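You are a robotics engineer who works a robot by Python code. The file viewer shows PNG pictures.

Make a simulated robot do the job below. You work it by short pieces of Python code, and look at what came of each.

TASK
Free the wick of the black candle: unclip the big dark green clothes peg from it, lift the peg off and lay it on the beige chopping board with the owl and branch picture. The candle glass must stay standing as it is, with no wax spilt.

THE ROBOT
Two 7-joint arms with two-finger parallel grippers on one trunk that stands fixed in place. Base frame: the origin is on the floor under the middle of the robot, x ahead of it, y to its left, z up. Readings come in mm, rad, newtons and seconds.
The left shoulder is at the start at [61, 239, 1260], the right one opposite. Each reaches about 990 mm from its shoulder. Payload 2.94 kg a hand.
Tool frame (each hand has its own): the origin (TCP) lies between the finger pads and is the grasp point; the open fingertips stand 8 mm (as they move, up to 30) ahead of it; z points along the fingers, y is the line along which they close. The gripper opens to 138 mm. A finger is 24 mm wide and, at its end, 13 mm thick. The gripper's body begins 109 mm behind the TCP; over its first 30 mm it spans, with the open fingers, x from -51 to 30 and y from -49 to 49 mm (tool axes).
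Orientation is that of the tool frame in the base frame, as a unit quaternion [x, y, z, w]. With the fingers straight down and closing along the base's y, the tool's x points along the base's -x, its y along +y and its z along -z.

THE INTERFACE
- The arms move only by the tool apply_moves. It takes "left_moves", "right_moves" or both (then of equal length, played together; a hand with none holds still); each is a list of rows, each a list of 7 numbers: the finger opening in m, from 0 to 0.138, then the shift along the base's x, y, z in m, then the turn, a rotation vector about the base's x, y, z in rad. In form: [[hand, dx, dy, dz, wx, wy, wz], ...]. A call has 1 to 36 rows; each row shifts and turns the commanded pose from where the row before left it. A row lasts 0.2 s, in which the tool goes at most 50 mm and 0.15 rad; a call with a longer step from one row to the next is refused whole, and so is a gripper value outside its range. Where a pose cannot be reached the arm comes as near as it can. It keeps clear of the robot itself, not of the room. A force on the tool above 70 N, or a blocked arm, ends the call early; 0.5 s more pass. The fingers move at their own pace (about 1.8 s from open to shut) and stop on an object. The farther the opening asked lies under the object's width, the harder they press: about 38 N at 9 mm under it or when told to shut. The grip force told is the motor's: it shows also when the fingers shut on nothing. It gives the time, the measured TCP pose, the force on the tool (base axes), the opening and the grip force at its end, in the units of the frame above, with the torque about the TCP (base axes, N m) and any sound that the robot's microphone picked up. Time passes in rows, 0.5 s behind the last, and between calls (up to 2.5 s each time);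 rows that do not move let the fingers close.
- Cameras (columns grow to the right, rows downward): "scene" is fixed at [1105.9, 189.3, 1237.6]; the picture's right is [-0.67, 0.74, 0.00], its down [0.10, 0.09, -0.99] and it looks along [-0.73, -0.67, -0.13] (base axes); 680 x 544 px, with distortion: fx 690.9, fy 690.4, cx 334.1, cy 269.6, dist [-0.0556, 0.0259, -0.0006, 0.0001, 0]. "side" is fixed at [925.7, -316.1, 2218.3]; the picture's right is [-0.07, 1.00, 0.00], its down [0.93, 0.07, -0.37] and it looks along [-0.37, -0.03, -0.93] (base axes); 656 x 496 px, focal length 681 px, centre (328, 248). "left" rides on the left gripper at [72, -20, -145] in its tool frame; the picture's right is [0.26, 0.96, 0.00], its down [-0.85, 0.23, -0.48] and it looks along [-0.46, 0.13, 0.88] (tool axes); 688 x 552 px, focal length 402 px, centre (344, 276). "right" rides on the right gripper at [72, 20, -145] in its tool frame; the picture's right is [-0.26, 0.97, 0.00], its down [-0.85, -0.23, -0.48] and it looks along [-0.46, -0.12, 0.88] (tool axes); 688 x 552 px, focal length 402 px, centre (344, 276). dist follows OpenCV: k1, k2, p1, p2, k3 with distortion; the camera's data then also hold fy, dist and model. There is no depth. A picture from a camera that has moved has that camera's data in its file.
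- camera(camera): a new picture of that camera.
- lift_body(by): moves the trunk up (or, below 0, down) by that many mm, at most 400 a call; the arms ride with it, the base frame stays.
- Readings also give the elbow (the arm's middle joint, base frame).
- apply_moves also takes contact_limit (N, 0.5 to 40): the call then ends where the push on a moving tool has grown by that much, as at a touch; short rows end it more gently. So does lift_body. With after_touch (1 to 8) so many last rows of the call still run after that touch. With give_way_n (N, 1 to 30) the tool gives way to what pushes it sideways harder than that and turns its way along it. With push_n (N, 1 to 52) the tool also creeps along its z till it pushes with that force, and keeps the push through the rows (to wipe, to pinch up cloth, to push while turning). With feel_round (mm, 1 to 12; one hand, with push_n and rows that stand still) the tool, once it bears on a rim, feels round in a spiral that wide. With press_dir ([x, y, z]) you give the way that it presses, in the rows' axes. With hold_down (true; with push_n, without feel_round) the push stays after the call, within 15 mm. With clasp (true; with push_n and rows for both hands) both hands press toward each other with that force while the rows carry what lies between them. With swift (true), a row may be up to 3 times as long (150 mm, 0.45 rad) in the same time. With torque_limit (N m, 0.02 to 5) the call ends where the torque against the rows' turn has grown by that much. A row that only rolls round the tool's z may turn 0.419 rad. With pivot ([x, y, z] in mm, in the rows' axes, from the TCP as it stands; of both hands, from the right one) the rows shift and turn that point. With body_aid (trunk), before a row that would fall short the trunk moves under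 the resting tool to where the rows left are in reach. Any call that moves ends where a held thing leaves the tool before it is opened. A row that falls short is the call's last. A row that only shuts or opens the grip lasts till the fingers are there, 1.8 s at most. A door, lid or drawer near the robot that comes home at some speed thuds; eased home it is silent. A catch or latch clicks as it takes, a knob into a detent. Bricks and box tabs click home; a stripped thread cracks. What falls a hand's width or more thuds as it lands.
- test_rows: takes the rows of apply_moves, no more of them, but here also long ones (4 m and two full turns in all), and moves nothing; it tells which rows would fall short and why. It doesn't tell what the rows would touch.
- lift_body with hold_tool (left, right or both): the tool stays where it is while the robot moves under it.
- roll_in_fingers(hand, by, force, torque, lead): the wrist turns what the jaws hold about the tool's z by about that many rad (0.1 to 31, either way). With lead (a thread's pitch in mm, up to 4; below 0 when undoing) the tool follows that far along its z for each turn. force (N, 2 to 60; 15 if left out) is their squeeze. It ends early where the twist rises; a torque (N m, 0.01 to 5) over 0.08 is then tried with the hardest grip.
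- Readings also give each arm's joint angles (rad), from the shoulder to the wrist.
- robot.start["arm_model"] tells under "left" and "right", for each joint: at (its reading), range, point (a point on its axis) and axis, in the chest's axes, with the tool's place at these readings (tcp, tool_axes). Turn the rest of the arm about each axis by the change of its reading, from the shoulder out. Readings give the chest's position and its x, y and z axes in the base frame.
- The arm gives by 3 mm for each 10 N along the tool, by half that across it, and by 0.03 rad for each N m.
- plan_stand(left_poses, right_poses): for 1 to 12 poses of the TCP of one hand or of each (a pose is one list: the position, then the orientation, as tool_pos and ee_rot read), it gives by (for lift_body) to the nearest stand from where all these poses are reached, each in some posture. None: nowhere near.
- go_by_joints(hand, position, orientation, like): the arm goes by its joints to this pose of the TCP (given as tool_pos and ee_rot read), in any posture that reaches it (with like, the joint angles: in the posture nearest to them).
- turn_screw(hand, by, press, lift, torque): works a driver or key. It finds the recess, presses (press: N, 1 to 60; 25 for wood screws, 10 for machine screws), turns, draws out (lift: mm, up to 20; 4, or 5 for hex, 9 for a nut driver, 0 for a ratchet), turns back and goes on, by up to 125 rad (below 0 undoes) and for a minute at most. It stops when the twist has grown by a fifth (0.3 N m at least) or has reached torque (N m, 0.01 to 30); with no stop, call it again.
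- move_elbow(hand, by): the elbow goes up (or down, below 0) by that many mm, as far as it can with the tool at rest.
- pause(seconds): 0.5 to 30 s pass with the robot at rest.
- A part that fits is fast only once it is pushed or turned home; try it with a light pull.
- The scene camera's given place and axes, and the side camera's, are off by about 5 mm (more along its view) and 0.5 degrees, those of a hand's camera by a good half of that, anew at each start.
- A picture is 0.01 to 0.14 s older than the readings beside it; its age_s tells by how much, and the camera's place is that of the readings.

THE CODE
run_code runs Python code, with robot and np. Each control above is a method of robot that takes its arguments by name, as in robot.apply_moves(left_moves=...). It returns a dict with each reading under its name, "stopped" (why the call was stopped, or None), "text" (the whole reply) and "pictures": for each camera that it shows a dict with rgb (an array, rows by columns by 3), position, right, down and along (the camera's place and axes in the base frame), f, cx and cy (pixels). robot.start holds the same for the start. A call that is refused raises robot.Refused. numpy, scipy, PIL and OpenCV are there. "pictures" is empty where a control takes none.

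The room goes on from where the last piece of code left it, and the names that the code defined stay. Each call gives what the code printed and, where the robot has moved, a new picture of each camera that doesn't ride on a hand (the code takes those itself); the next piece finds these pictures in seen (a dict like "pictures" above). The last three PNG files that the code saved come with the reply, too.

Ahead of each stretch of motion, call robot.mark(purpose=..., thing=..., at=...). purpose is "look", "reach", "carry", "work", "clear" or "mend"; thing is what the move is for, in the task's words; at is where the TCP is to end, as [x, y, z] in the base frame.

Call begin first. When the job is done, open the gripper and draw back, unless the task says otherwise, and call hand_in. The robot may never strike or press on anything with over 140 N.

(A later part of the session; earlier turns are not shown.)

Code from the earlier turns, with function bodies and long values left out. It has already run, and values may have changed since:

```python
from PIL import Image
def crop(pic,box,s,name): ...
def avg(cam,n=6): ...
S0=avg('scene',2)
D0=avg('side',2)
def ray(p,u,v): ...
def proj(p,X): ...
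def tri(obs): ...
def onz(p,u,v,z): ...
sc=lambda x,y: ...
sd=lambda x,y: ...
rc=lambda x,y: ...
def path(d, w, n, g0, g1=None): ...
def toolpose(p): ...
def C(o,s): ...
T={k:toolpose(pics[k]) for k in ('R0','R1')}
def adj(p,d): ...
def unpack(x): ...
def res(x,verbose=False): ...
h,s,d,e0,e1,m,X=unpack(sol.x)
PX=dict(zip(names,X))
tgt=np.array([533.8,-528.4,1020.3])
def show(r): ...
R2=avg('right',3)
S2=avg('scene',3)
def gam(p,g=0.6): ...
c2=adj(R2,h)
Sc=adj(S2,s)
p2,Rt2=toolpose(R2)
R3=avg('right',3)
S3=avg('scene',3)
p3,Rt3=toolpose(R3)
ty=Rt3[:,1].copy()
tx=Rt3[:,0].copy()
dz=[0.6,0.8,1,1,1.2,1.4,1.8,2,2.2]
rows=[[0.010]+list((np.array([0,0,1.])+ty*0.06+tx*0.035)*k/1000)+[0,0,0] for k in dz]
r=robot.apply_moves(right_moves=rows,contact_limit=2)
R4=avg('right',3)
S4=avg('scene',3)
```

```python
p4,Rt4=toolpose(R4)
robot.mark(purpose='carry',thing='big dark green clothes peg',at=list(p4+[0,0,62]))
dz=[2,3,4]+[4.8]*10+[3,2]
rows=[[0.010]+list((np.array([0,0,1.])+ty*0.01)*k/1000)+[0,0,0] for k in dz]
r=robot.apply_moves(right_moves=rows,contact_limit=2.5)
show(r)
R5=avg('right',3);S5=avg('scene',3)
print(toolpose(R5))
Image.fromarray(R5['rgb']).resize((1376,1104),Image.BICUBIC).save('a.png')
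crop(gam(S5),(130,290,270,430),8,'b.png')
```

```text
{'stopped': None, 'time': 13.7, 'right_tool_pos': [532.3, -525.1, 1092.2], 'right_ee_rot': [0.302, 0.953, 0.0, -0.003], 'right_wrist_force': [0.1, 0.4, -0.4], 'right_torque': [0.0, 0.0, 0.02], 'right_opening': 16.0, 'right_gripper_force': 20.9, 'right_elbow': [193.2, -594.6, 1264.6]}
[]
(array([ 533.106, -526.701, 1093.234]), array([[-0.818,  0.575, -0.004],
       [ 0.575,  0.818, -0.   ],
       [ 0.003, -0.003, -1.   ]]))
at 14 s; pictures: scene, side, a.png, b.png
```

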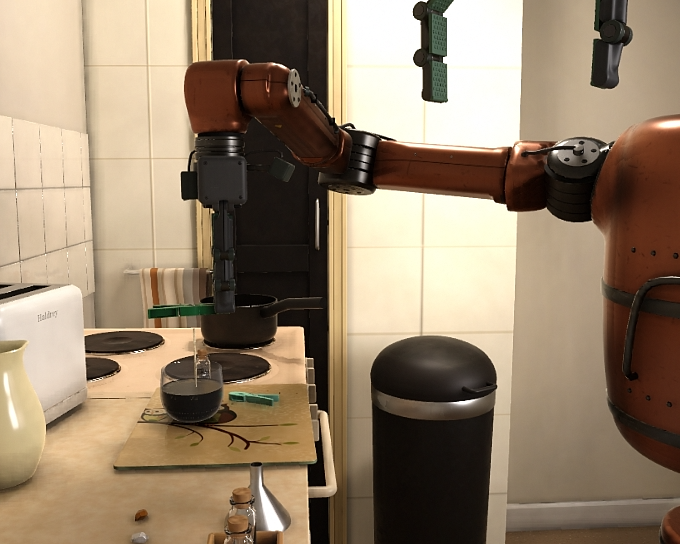

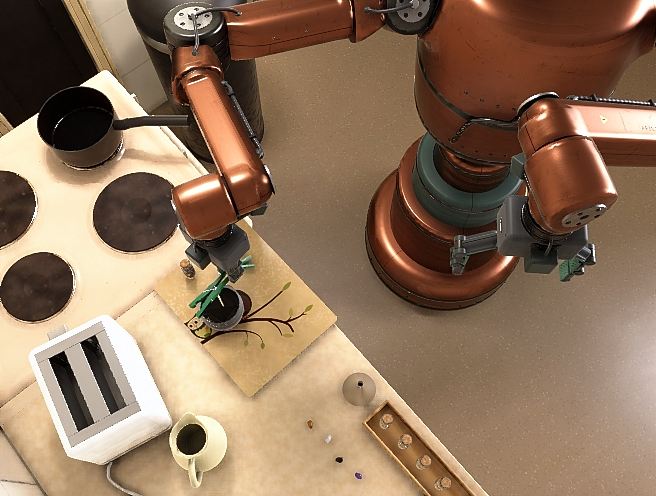

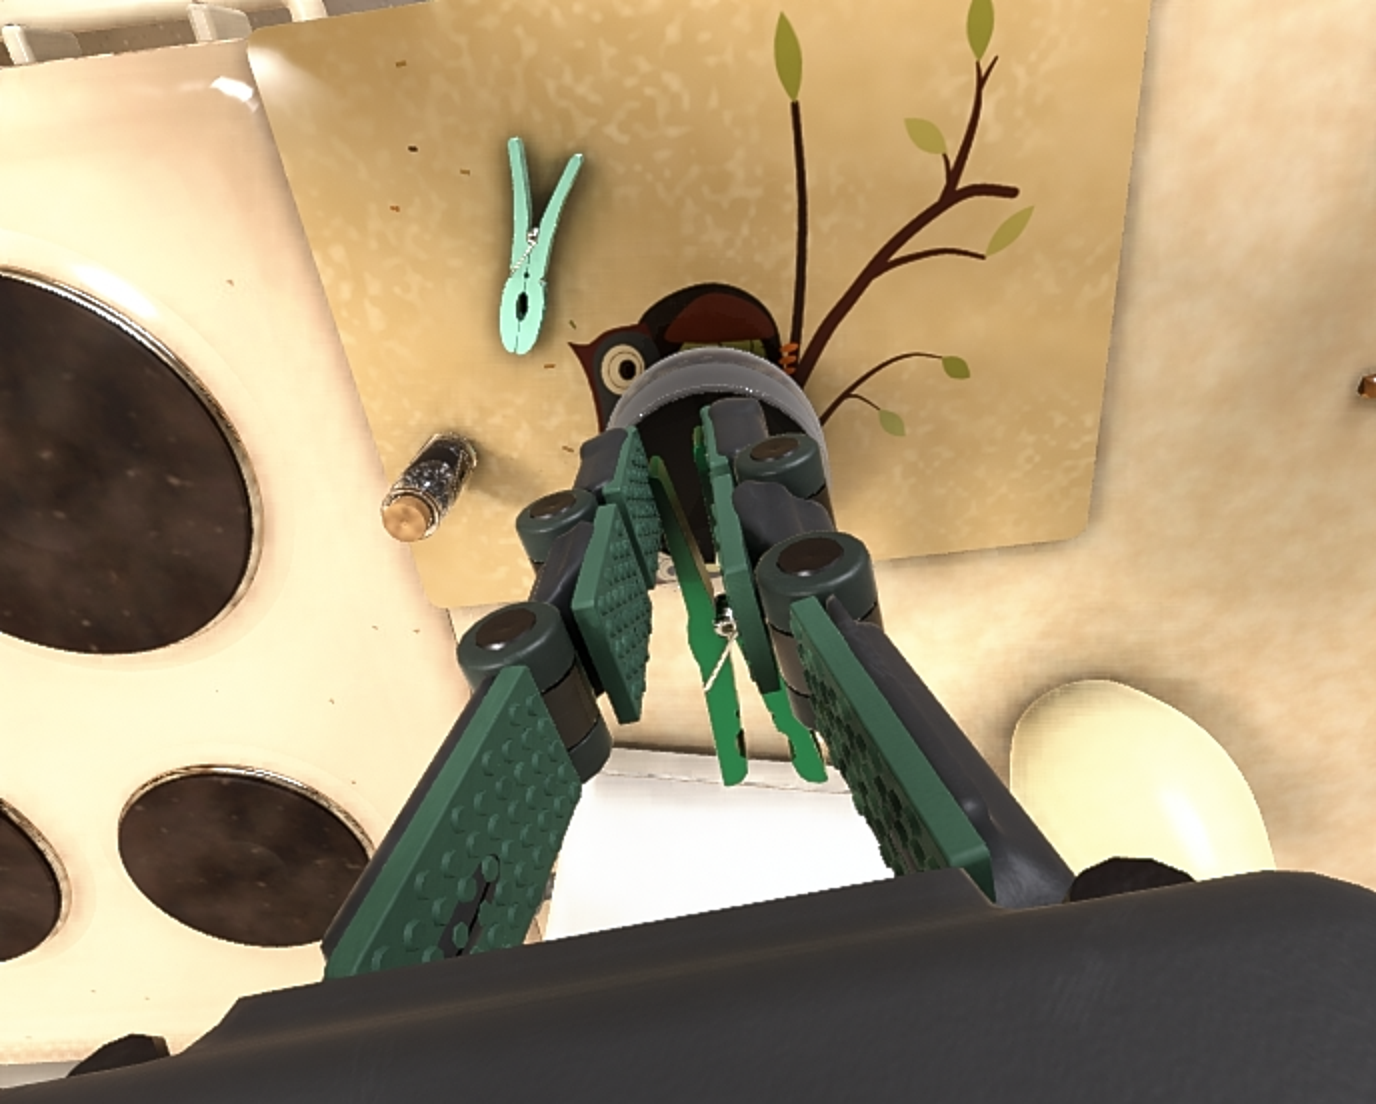

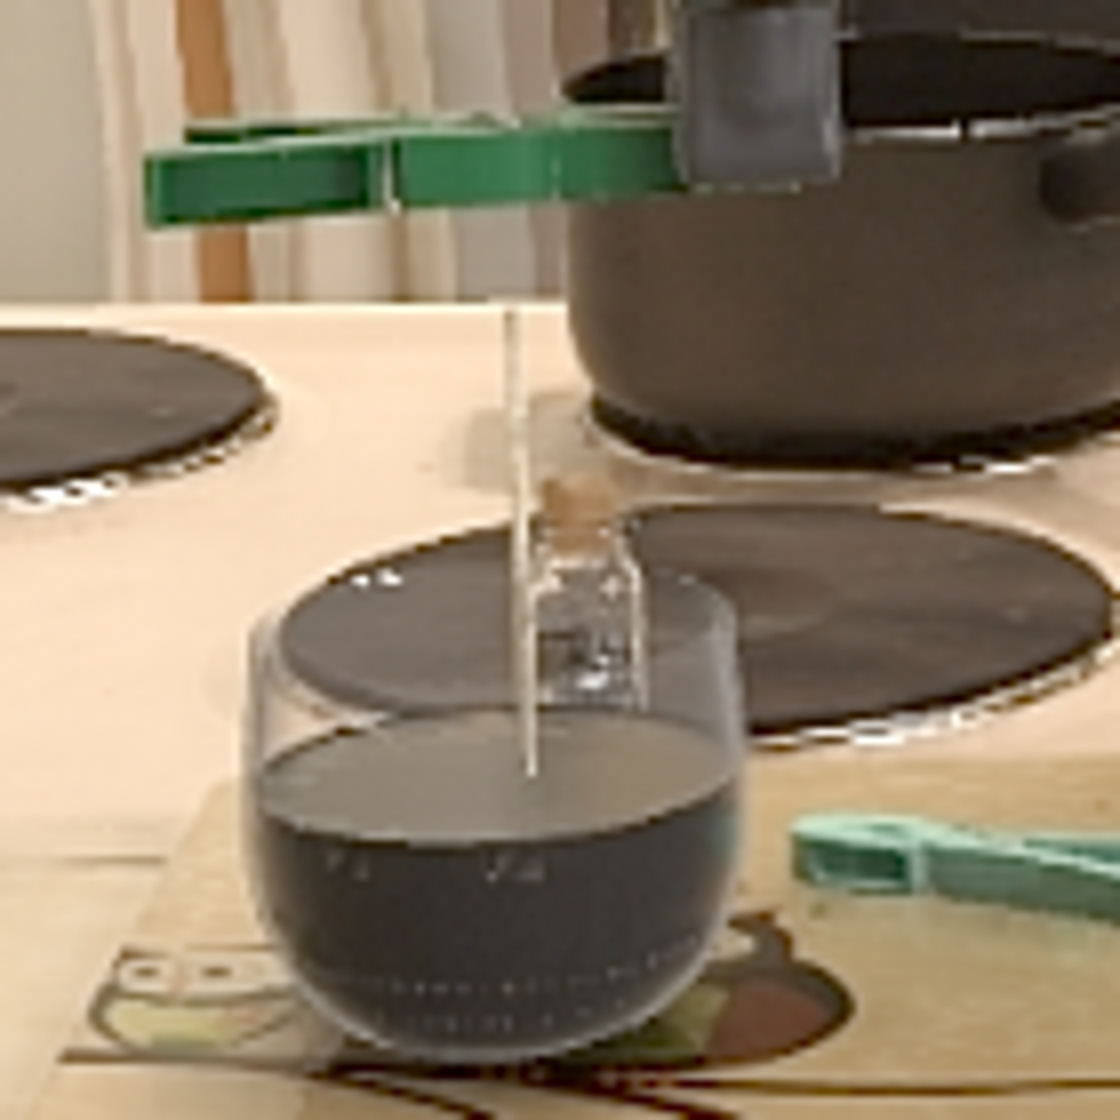

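```python
p5,Rt5=toolpose(R5)
goal=np.array([553,-424,963.])
N=16; t=np.arange(N+1)
ss=lambda u:(lambda v:v*v*(3-2*v))(np.clip(u,0,1))
Pth=np.c_[p5[0]+(goal[0]-p5[0])*ss(t/9),p5[1]+(goal[1]-p5[1])*ss(t/9),p5[2]+(goal[2]-p5[2])*ss((t-4)/12)]
rows=[[0.010]+list(q/1000)+[0,0,0] for q in np.diff(Pth,axis=0)]
tt=robot.test_rows(right_moves=rows+[[0.01,0,0,-0.012,0,0,0]])['text'];print(tt)
if 'every row is in reach' in tt:
    robot.mark(purpose='carry',thing='big dark green clothes peg',at=[553,-424,954])
    r=robot.apply_moves(right_moves=rows); show(r)
    R6=avg('right',3);S6=avg('scene',3)
    print(toolpose(R6))
    Image.fromarray(R6['rgb']).resize((1376,1104),Image.BICUBIC).save('a.png')
    crop(gam(S6),(130,360,290,480),8,'b.png')
```

```text
every row is in reach
{'stopped': None, 'time': 17.2, 'right_tool_pos': [553.5, -422.7, 966.0], 'right_ee_rot': [0.303, 0.953, 0.003, -0.001], 'right_wrist_force': [-0.1, -0.6, 0.0], 'right_torque': [0.04, 0.04, -0.02], 'right_opening': 16.0, 'right_gripper_force': 21.4, 'right_elbow': [229.1, -578.1, 1204.3]}
[]
(array([ 553.166, -423.937,  966.147]), array([[-0.817,  0.576,  0.002],
       [ 0.577,  0.817,  0.004],
       [ 0.001,  0.004, -1.   ]]))
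at 17 s; pictures: scene, side, a.png, b.png
```

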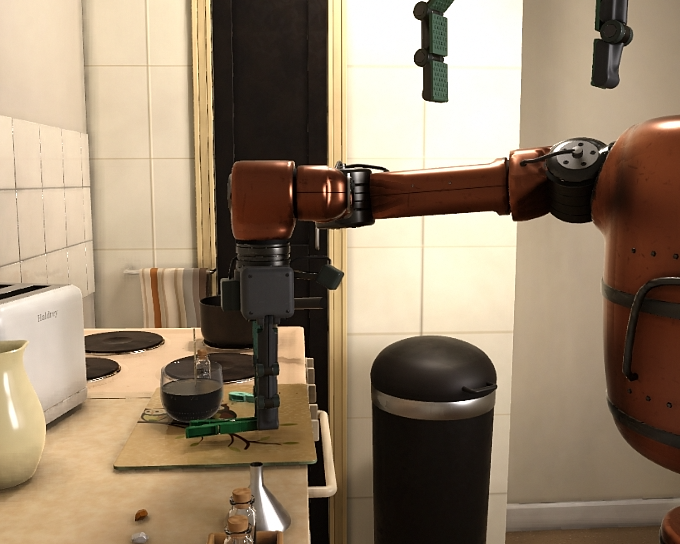

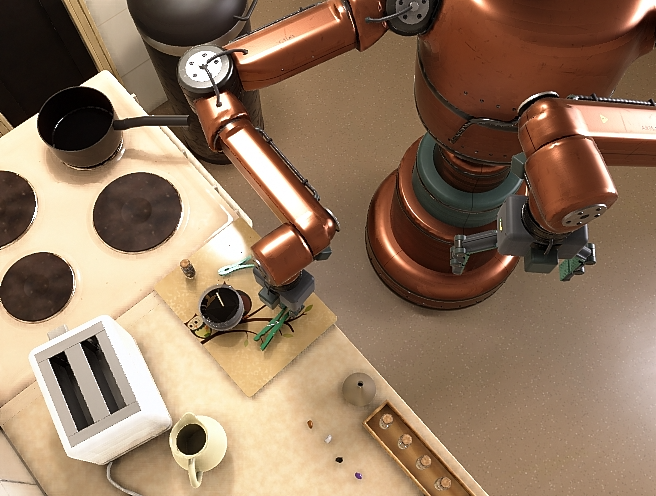

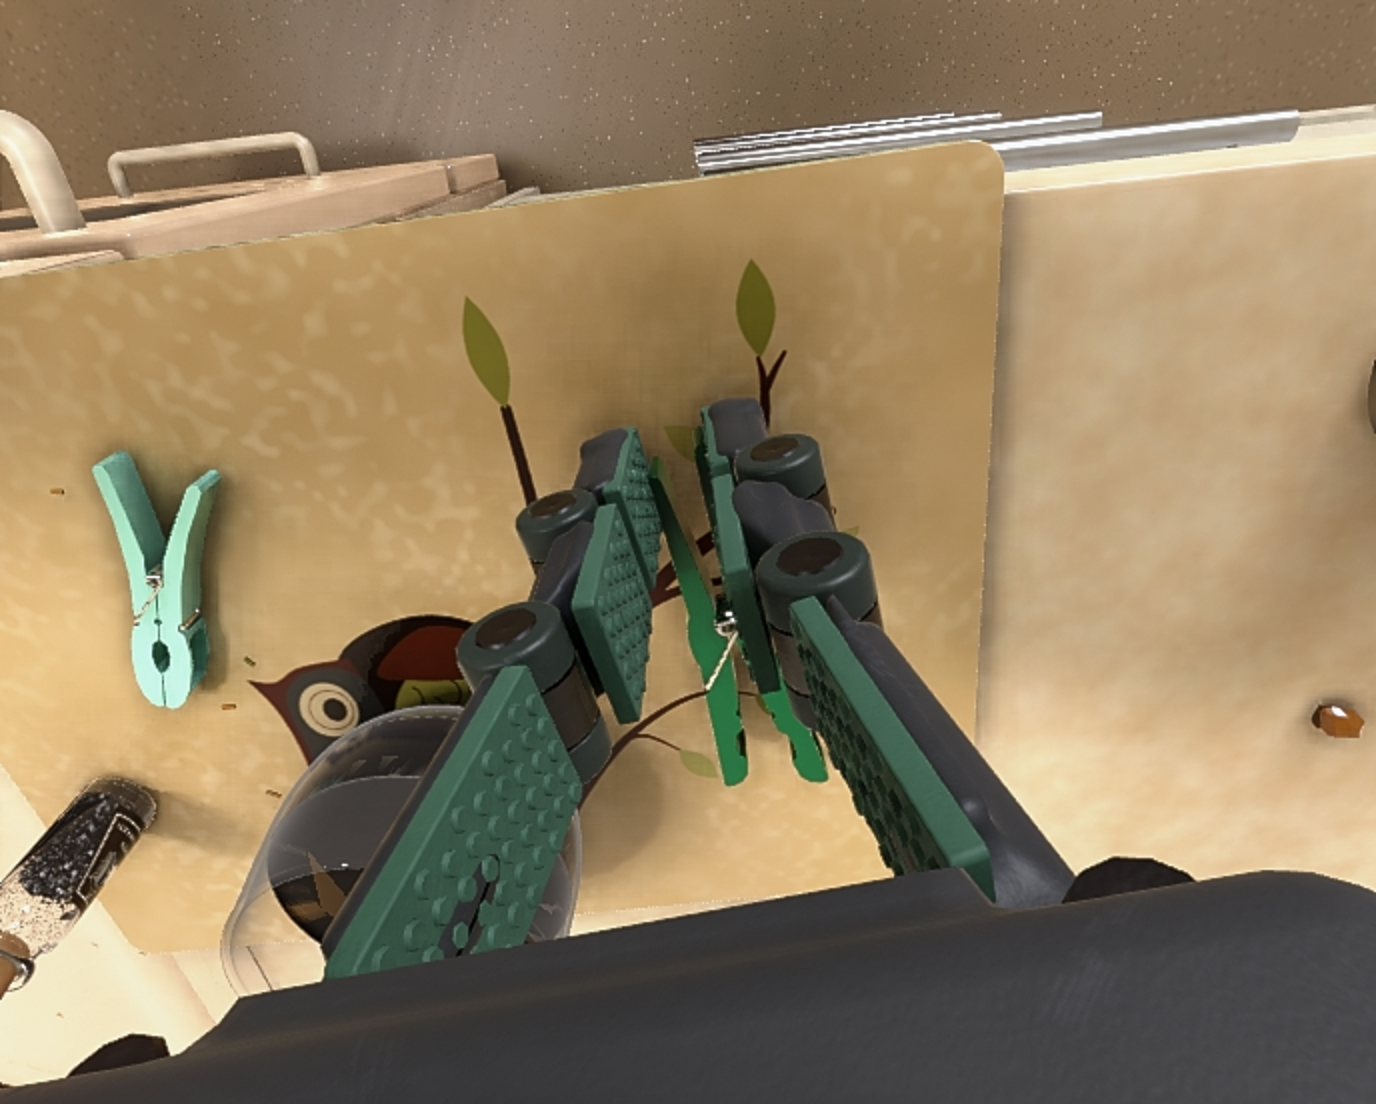

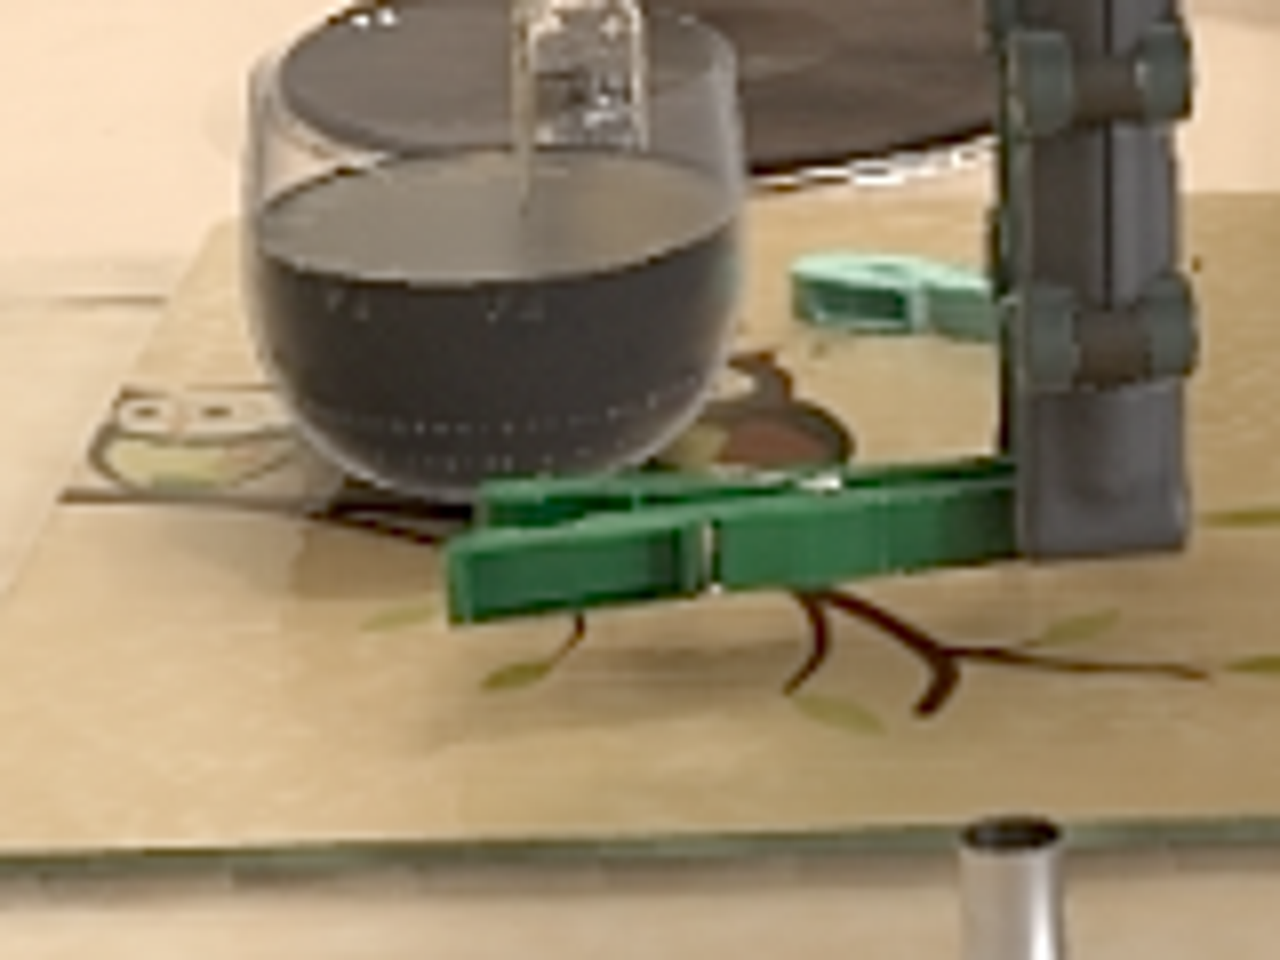

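```python
robot.mark(purpose='carry',thing='big dark green clothes peg',at=[553,-424,953.5])
dz=[2.5,2.5,2,1.5,1.2,1,0.8,0.7,0.6,0.5]
r=robot.apply_moves(right_moves=[[0.010,0,0,-k/1000,0,0,0] for k in dz],contact_limit=2); show(r)
R7=avg('right',3);S7=avg('scene',3)
print(toolpose(R7))
crop(R7,(240,160,480,420),5,'a.png')
crop(gam(S7),(130,360,290,480),8,'b.png')
```

```text
{'stopped': "stopped in row 10 (right hand): the force on the tool changed by as much as was asked; the commanded pose now lies on the row's line, as far along as the tool got", 'time': 19.9, 'right_tool_pos': [552.1, -422.6, 951.9], 'right_ee_rot': [0.302, 0.953, 0.001, 0.0], 'right_wrist_force': [0.1, -0.6, 2.1], 'right_torque': [-0.07, -0.03, -0.01], 'right_opening': 16.0, 'right_gripper_force': 20.8, 'right_elbow': [229.0, -579.3, 1201.7]}
["stopped in row 10 (right hand): the force on the tool changed by as much as was asked; the commanded pose now lies on the row's line, as far along as the tool got"]
(array([ 552.195, -423.034,  953.584]), array([[-0.818,  0.576,  0.003],
       [ 0.576,  0.818,  0.001],
       [-0.002,  0.003, -1.   ]]))
at 20 s; pictures: scene, side, a.png, b.png
```

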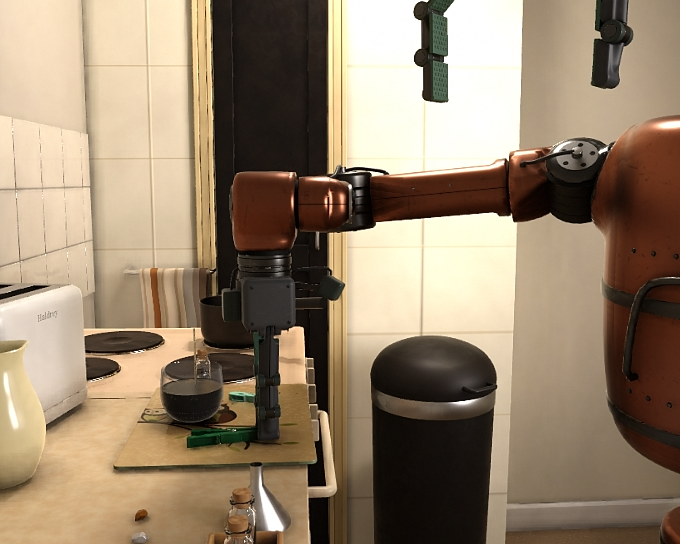

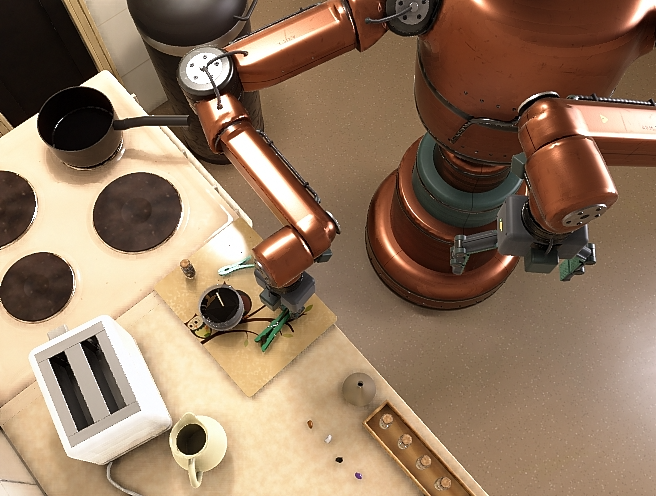

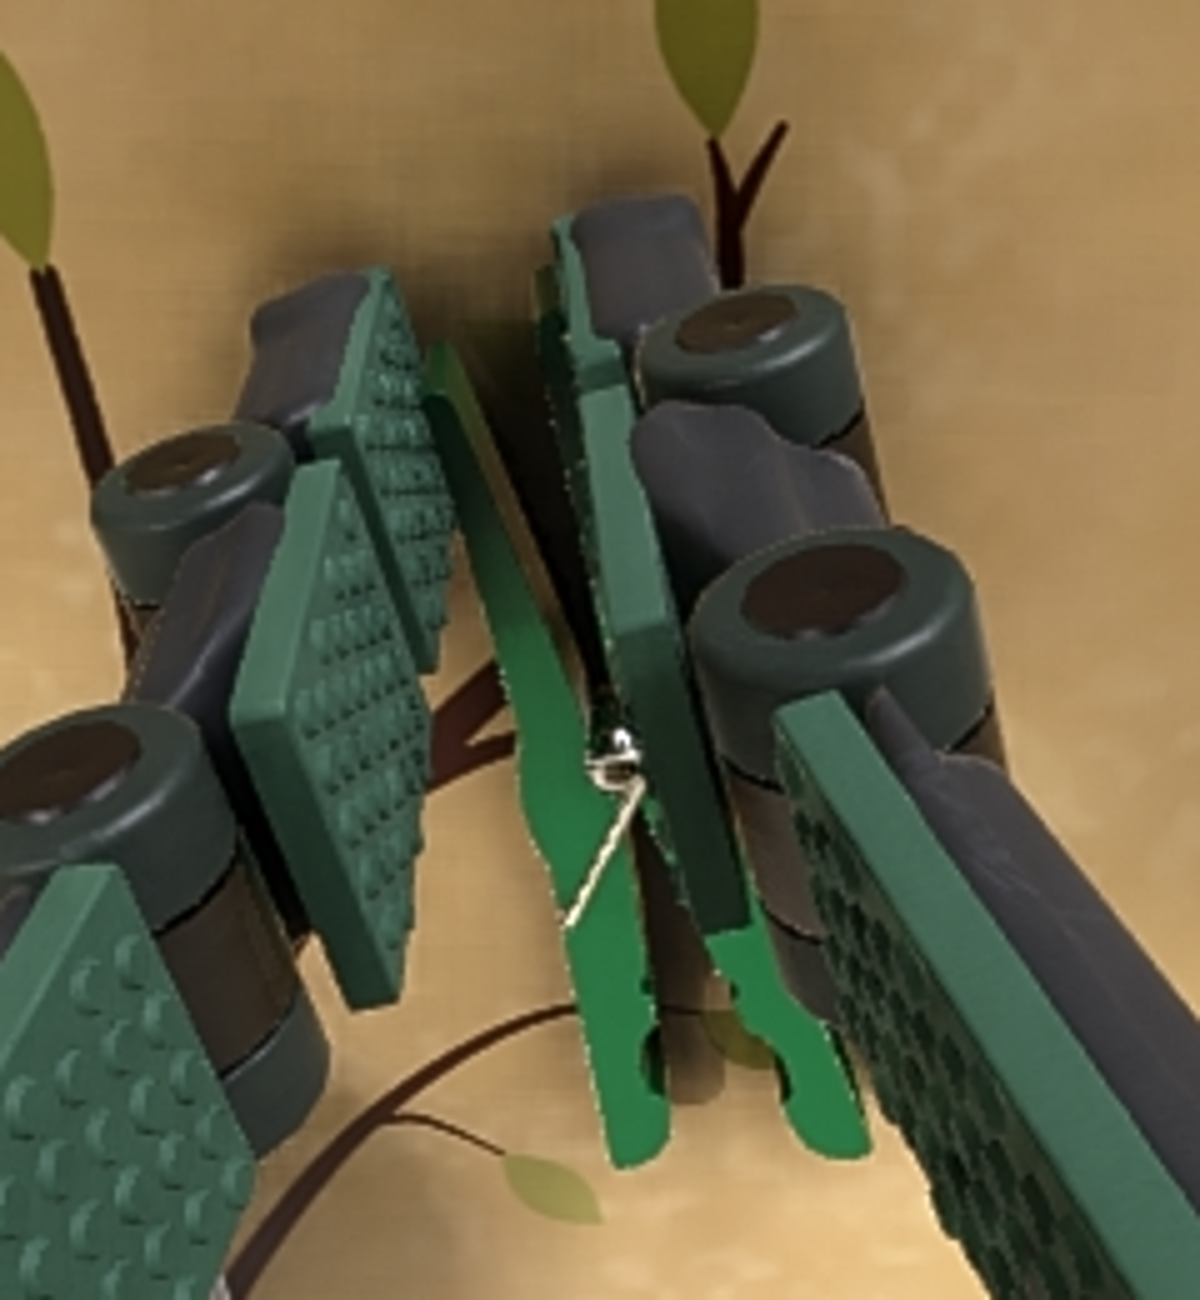

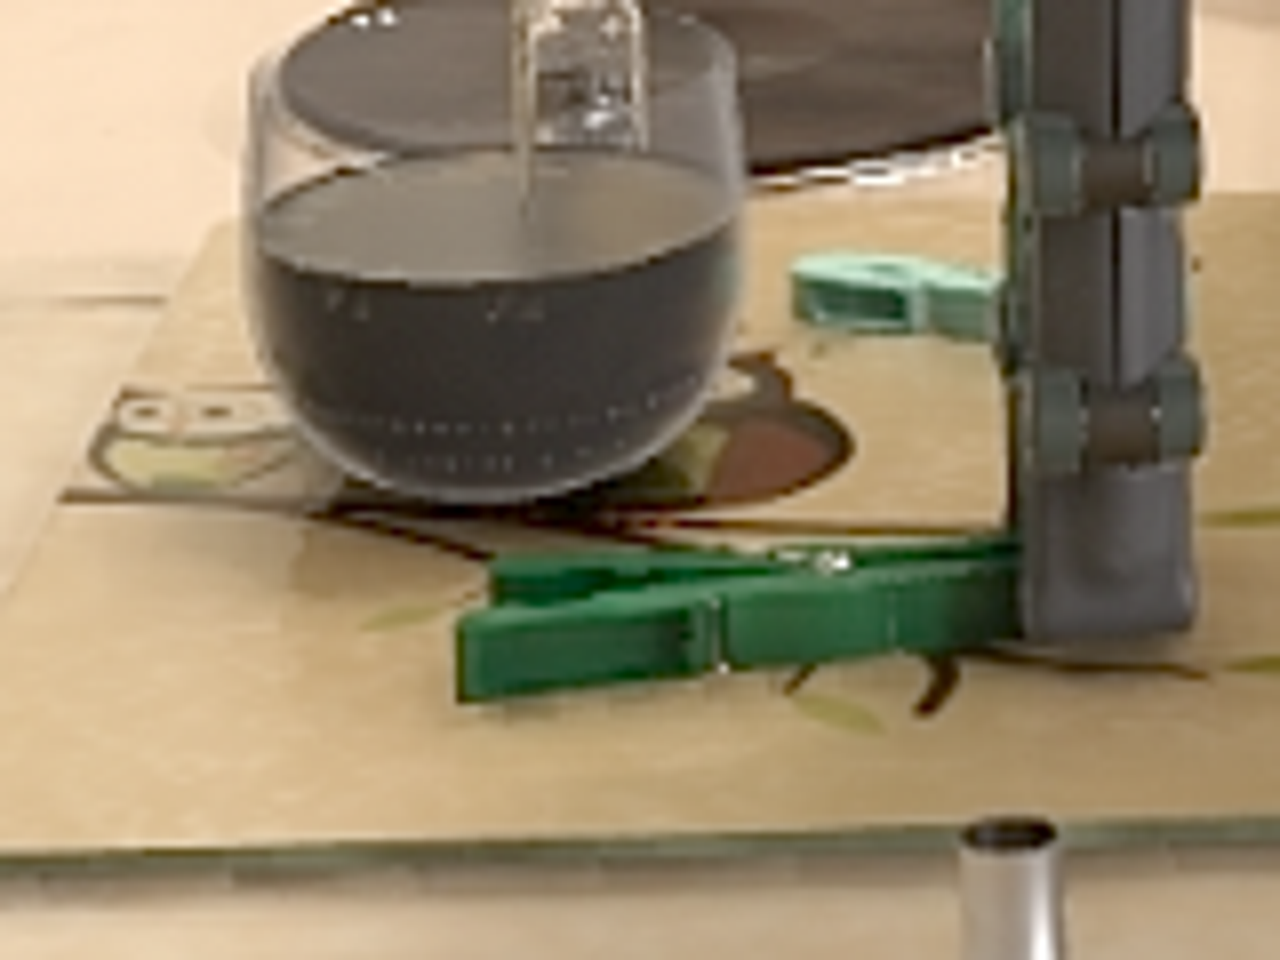

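```python
robot.mark(purpose='clear',thing='big dark green clothes peg',at=[552,-423,954.5])
rows=[[g,0,0,z/1000,0,0,0] for g,z in ((0.014,0.3),(0.018,0.3),(0.022,0.3),(0.026,0),(0.031,0),(0.038,0),(0.046,0))]
r=robot.apply_moves(right_moves=rows); show(r)
if r['stopped'] is None and r['right_opening']>38:
    robot.mark(purpose='clear',thing='big dark green clothes peg',at=[502,-403,1105])
    N=11;t=np.arange(N+1)
    Pth=np.c_[-50*ss((t-3)/8),20*ss((t-3)/8),150*ss(t/N)]
    rows=[[0.046 if i<3 else 0.138]+list(q/1000)+[0,0,0] for i,q in enumerate(np.diff(Pth,axis=0))]
    r=robot.apply_moves(right_moves=rows); show(r)
R8=avg('right',3);S8=avg('scene',3);D8=avg('side',3)
Image.fromarray(R8['rgb']).resize((1376,1104),Image.BICUBIC).save('a.png')
crop({'rgb':np.vstack([S0['rgb'][315:480,100:330],S8['rgb'][315:480,100:330]])},(0,0,230,330),4,'b.png')
crop({'rgb':np.hstack([D0['rgb'][205:405,145:345],D8['rgb'][205:405,145:345]])},(0,0,400,200),4,'c.png')
```

```text
{'stopped': None, 'time': 22.4, 'right_tool_pos': [551.6, -422.7, 952.9], 'right_ee_rot': [0.302, 0.953, 0.003, -0.003], 'right_wrist_force': [-0.3, 0.1, -0.3], 'right_mean force': [-0.01, 0.09, 0.03], 'right_torque': [-0.03, 0.01, -0.02], 'right_opening': 45.7, 'right_gripper_force': 0.1, 'right_elbow': [229.0, -579.3, 1201.7]}
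[]
{'stopped': None, 'time': 25.0, 'right_tool_pos': [503.3, -402.6, 1105.1], 'right_ee_rot': [0.301, 0.954, 0.0, 0.003], 'right_wrist_force': [0.2, -0.3, 0.2], 'right_torque': [0.0, 0.01, 0.0], 'right_opening': 137.5, 'right_gripper_force': 0.1, 'right_elbow': [205.9, -588.0, 1271.0]}
[]
at 25 s; pictures: scene, side, a.png, b.png, c.png
```

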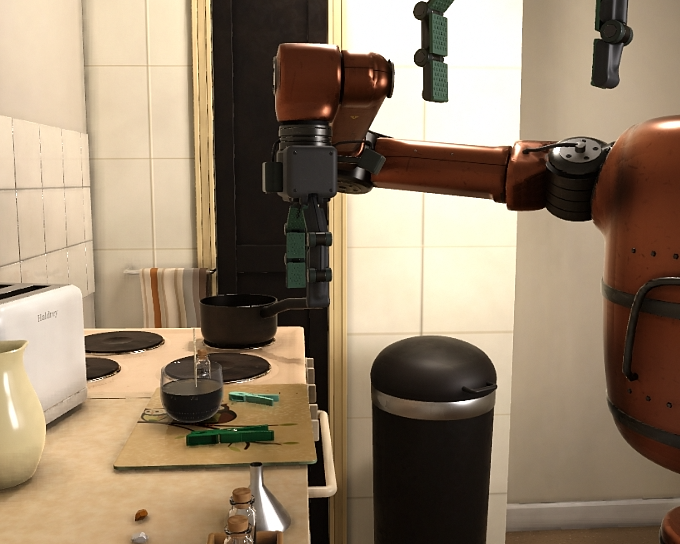

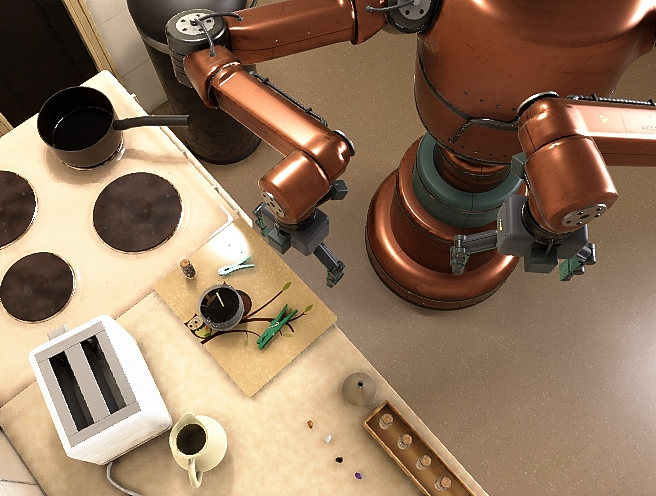

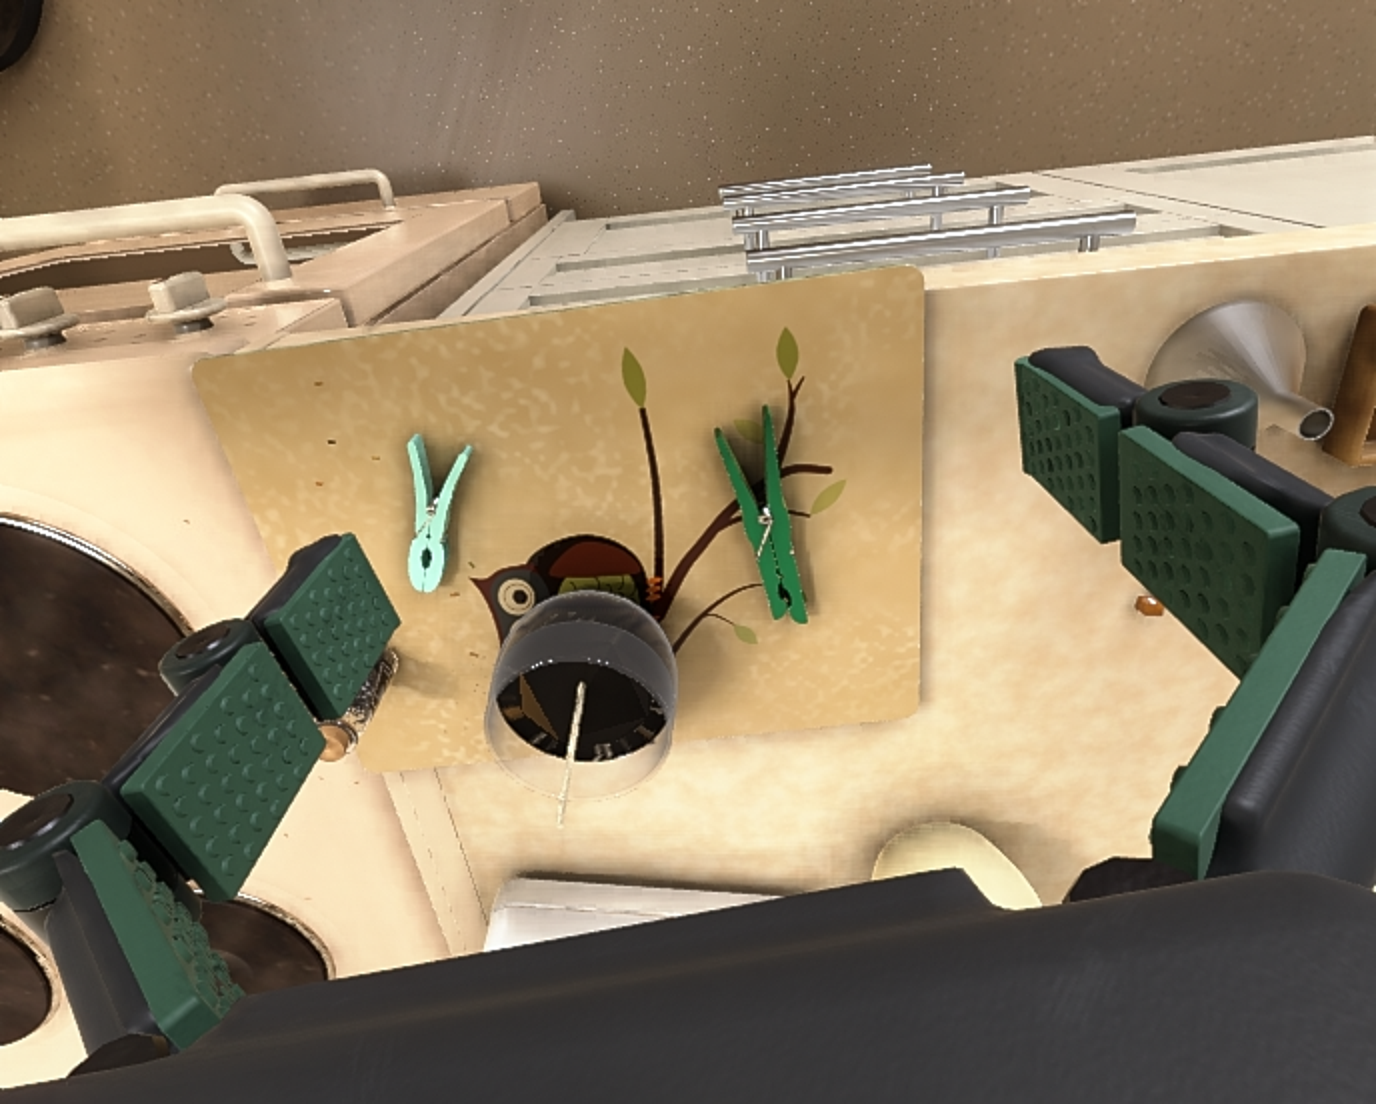

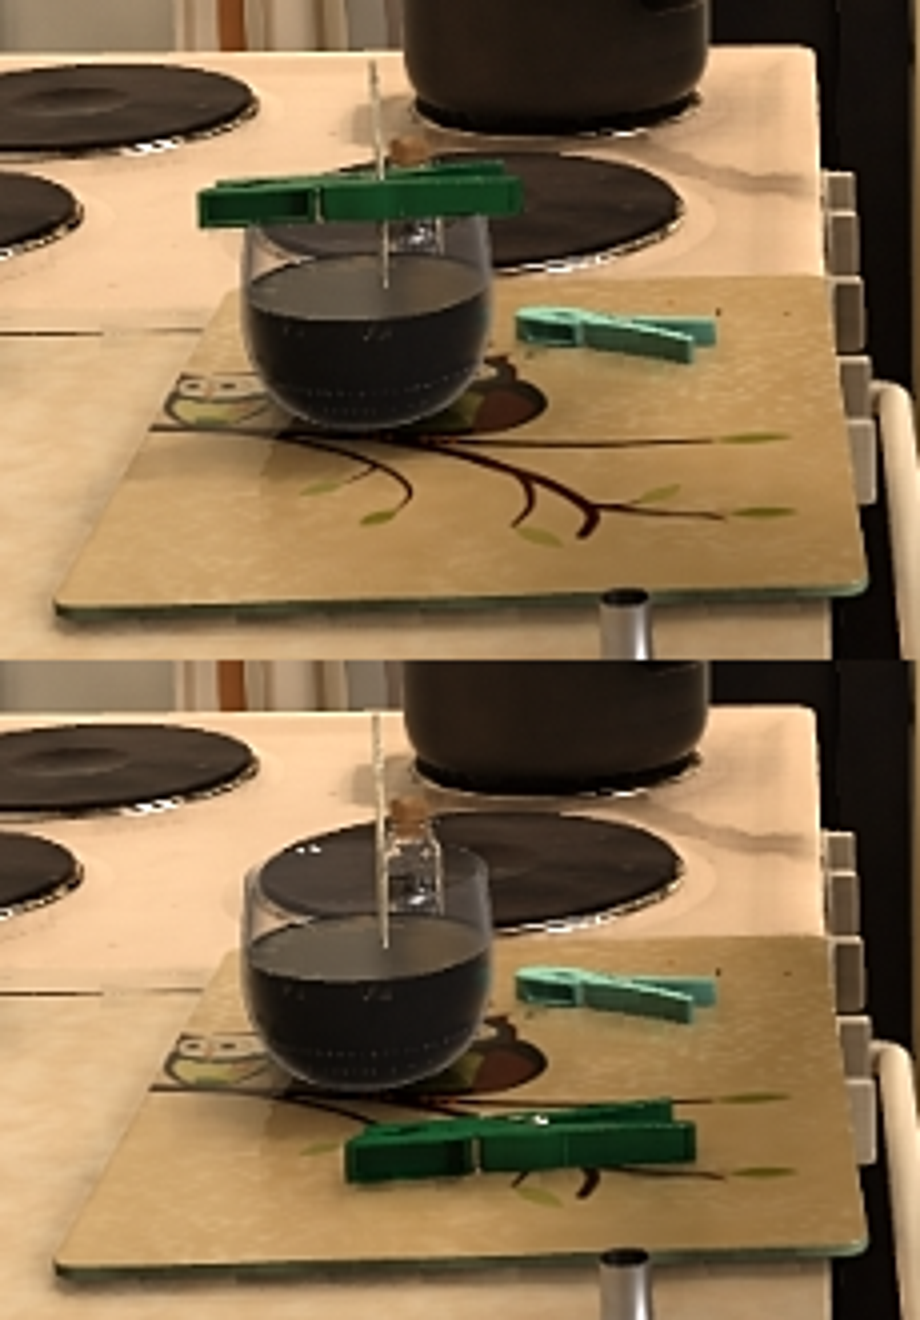

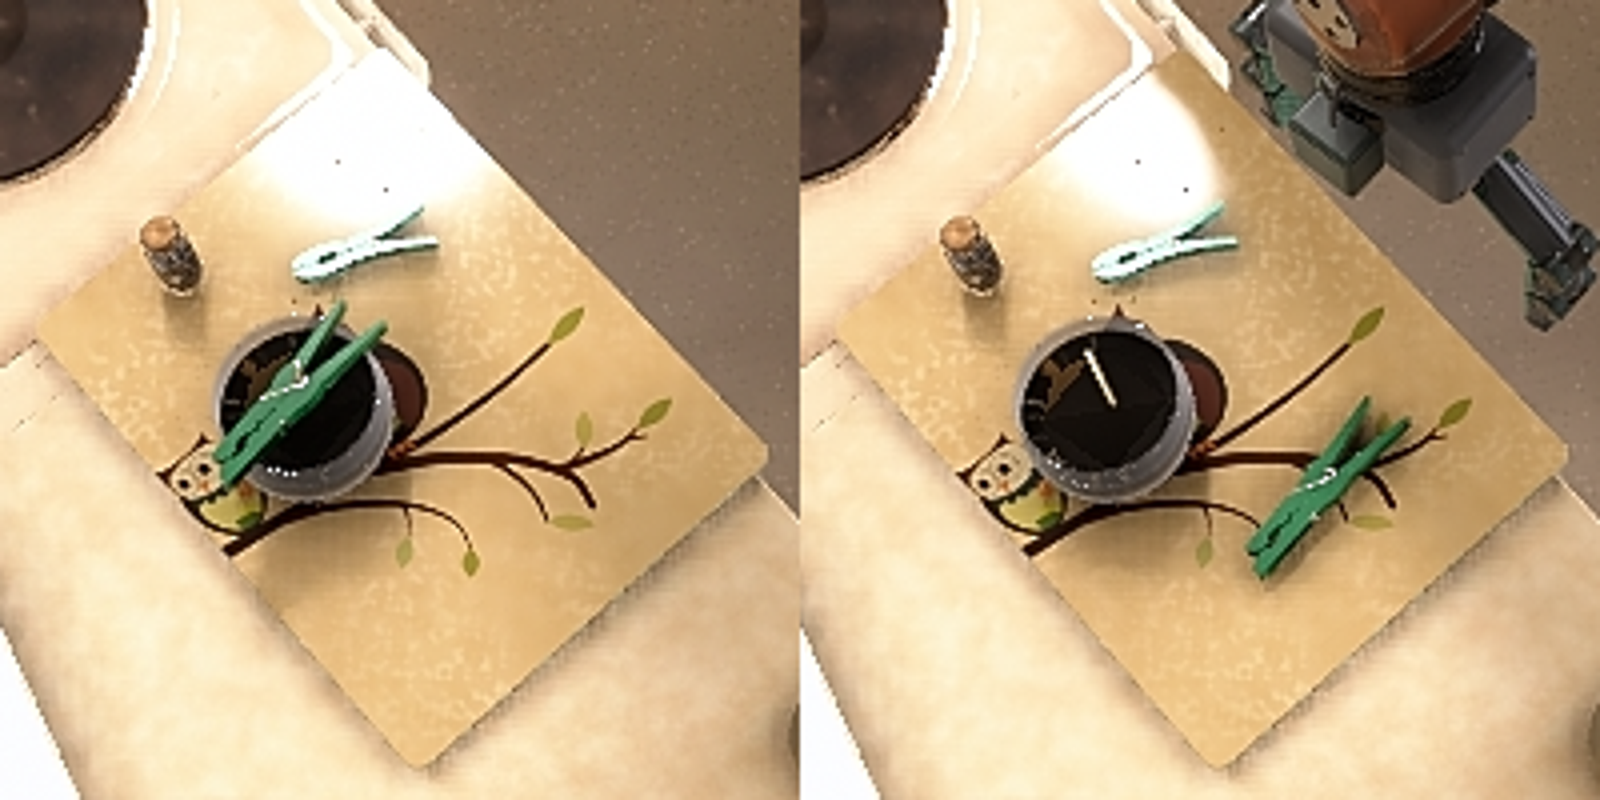

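Request:
hand_in()

```text
Handed in.
```

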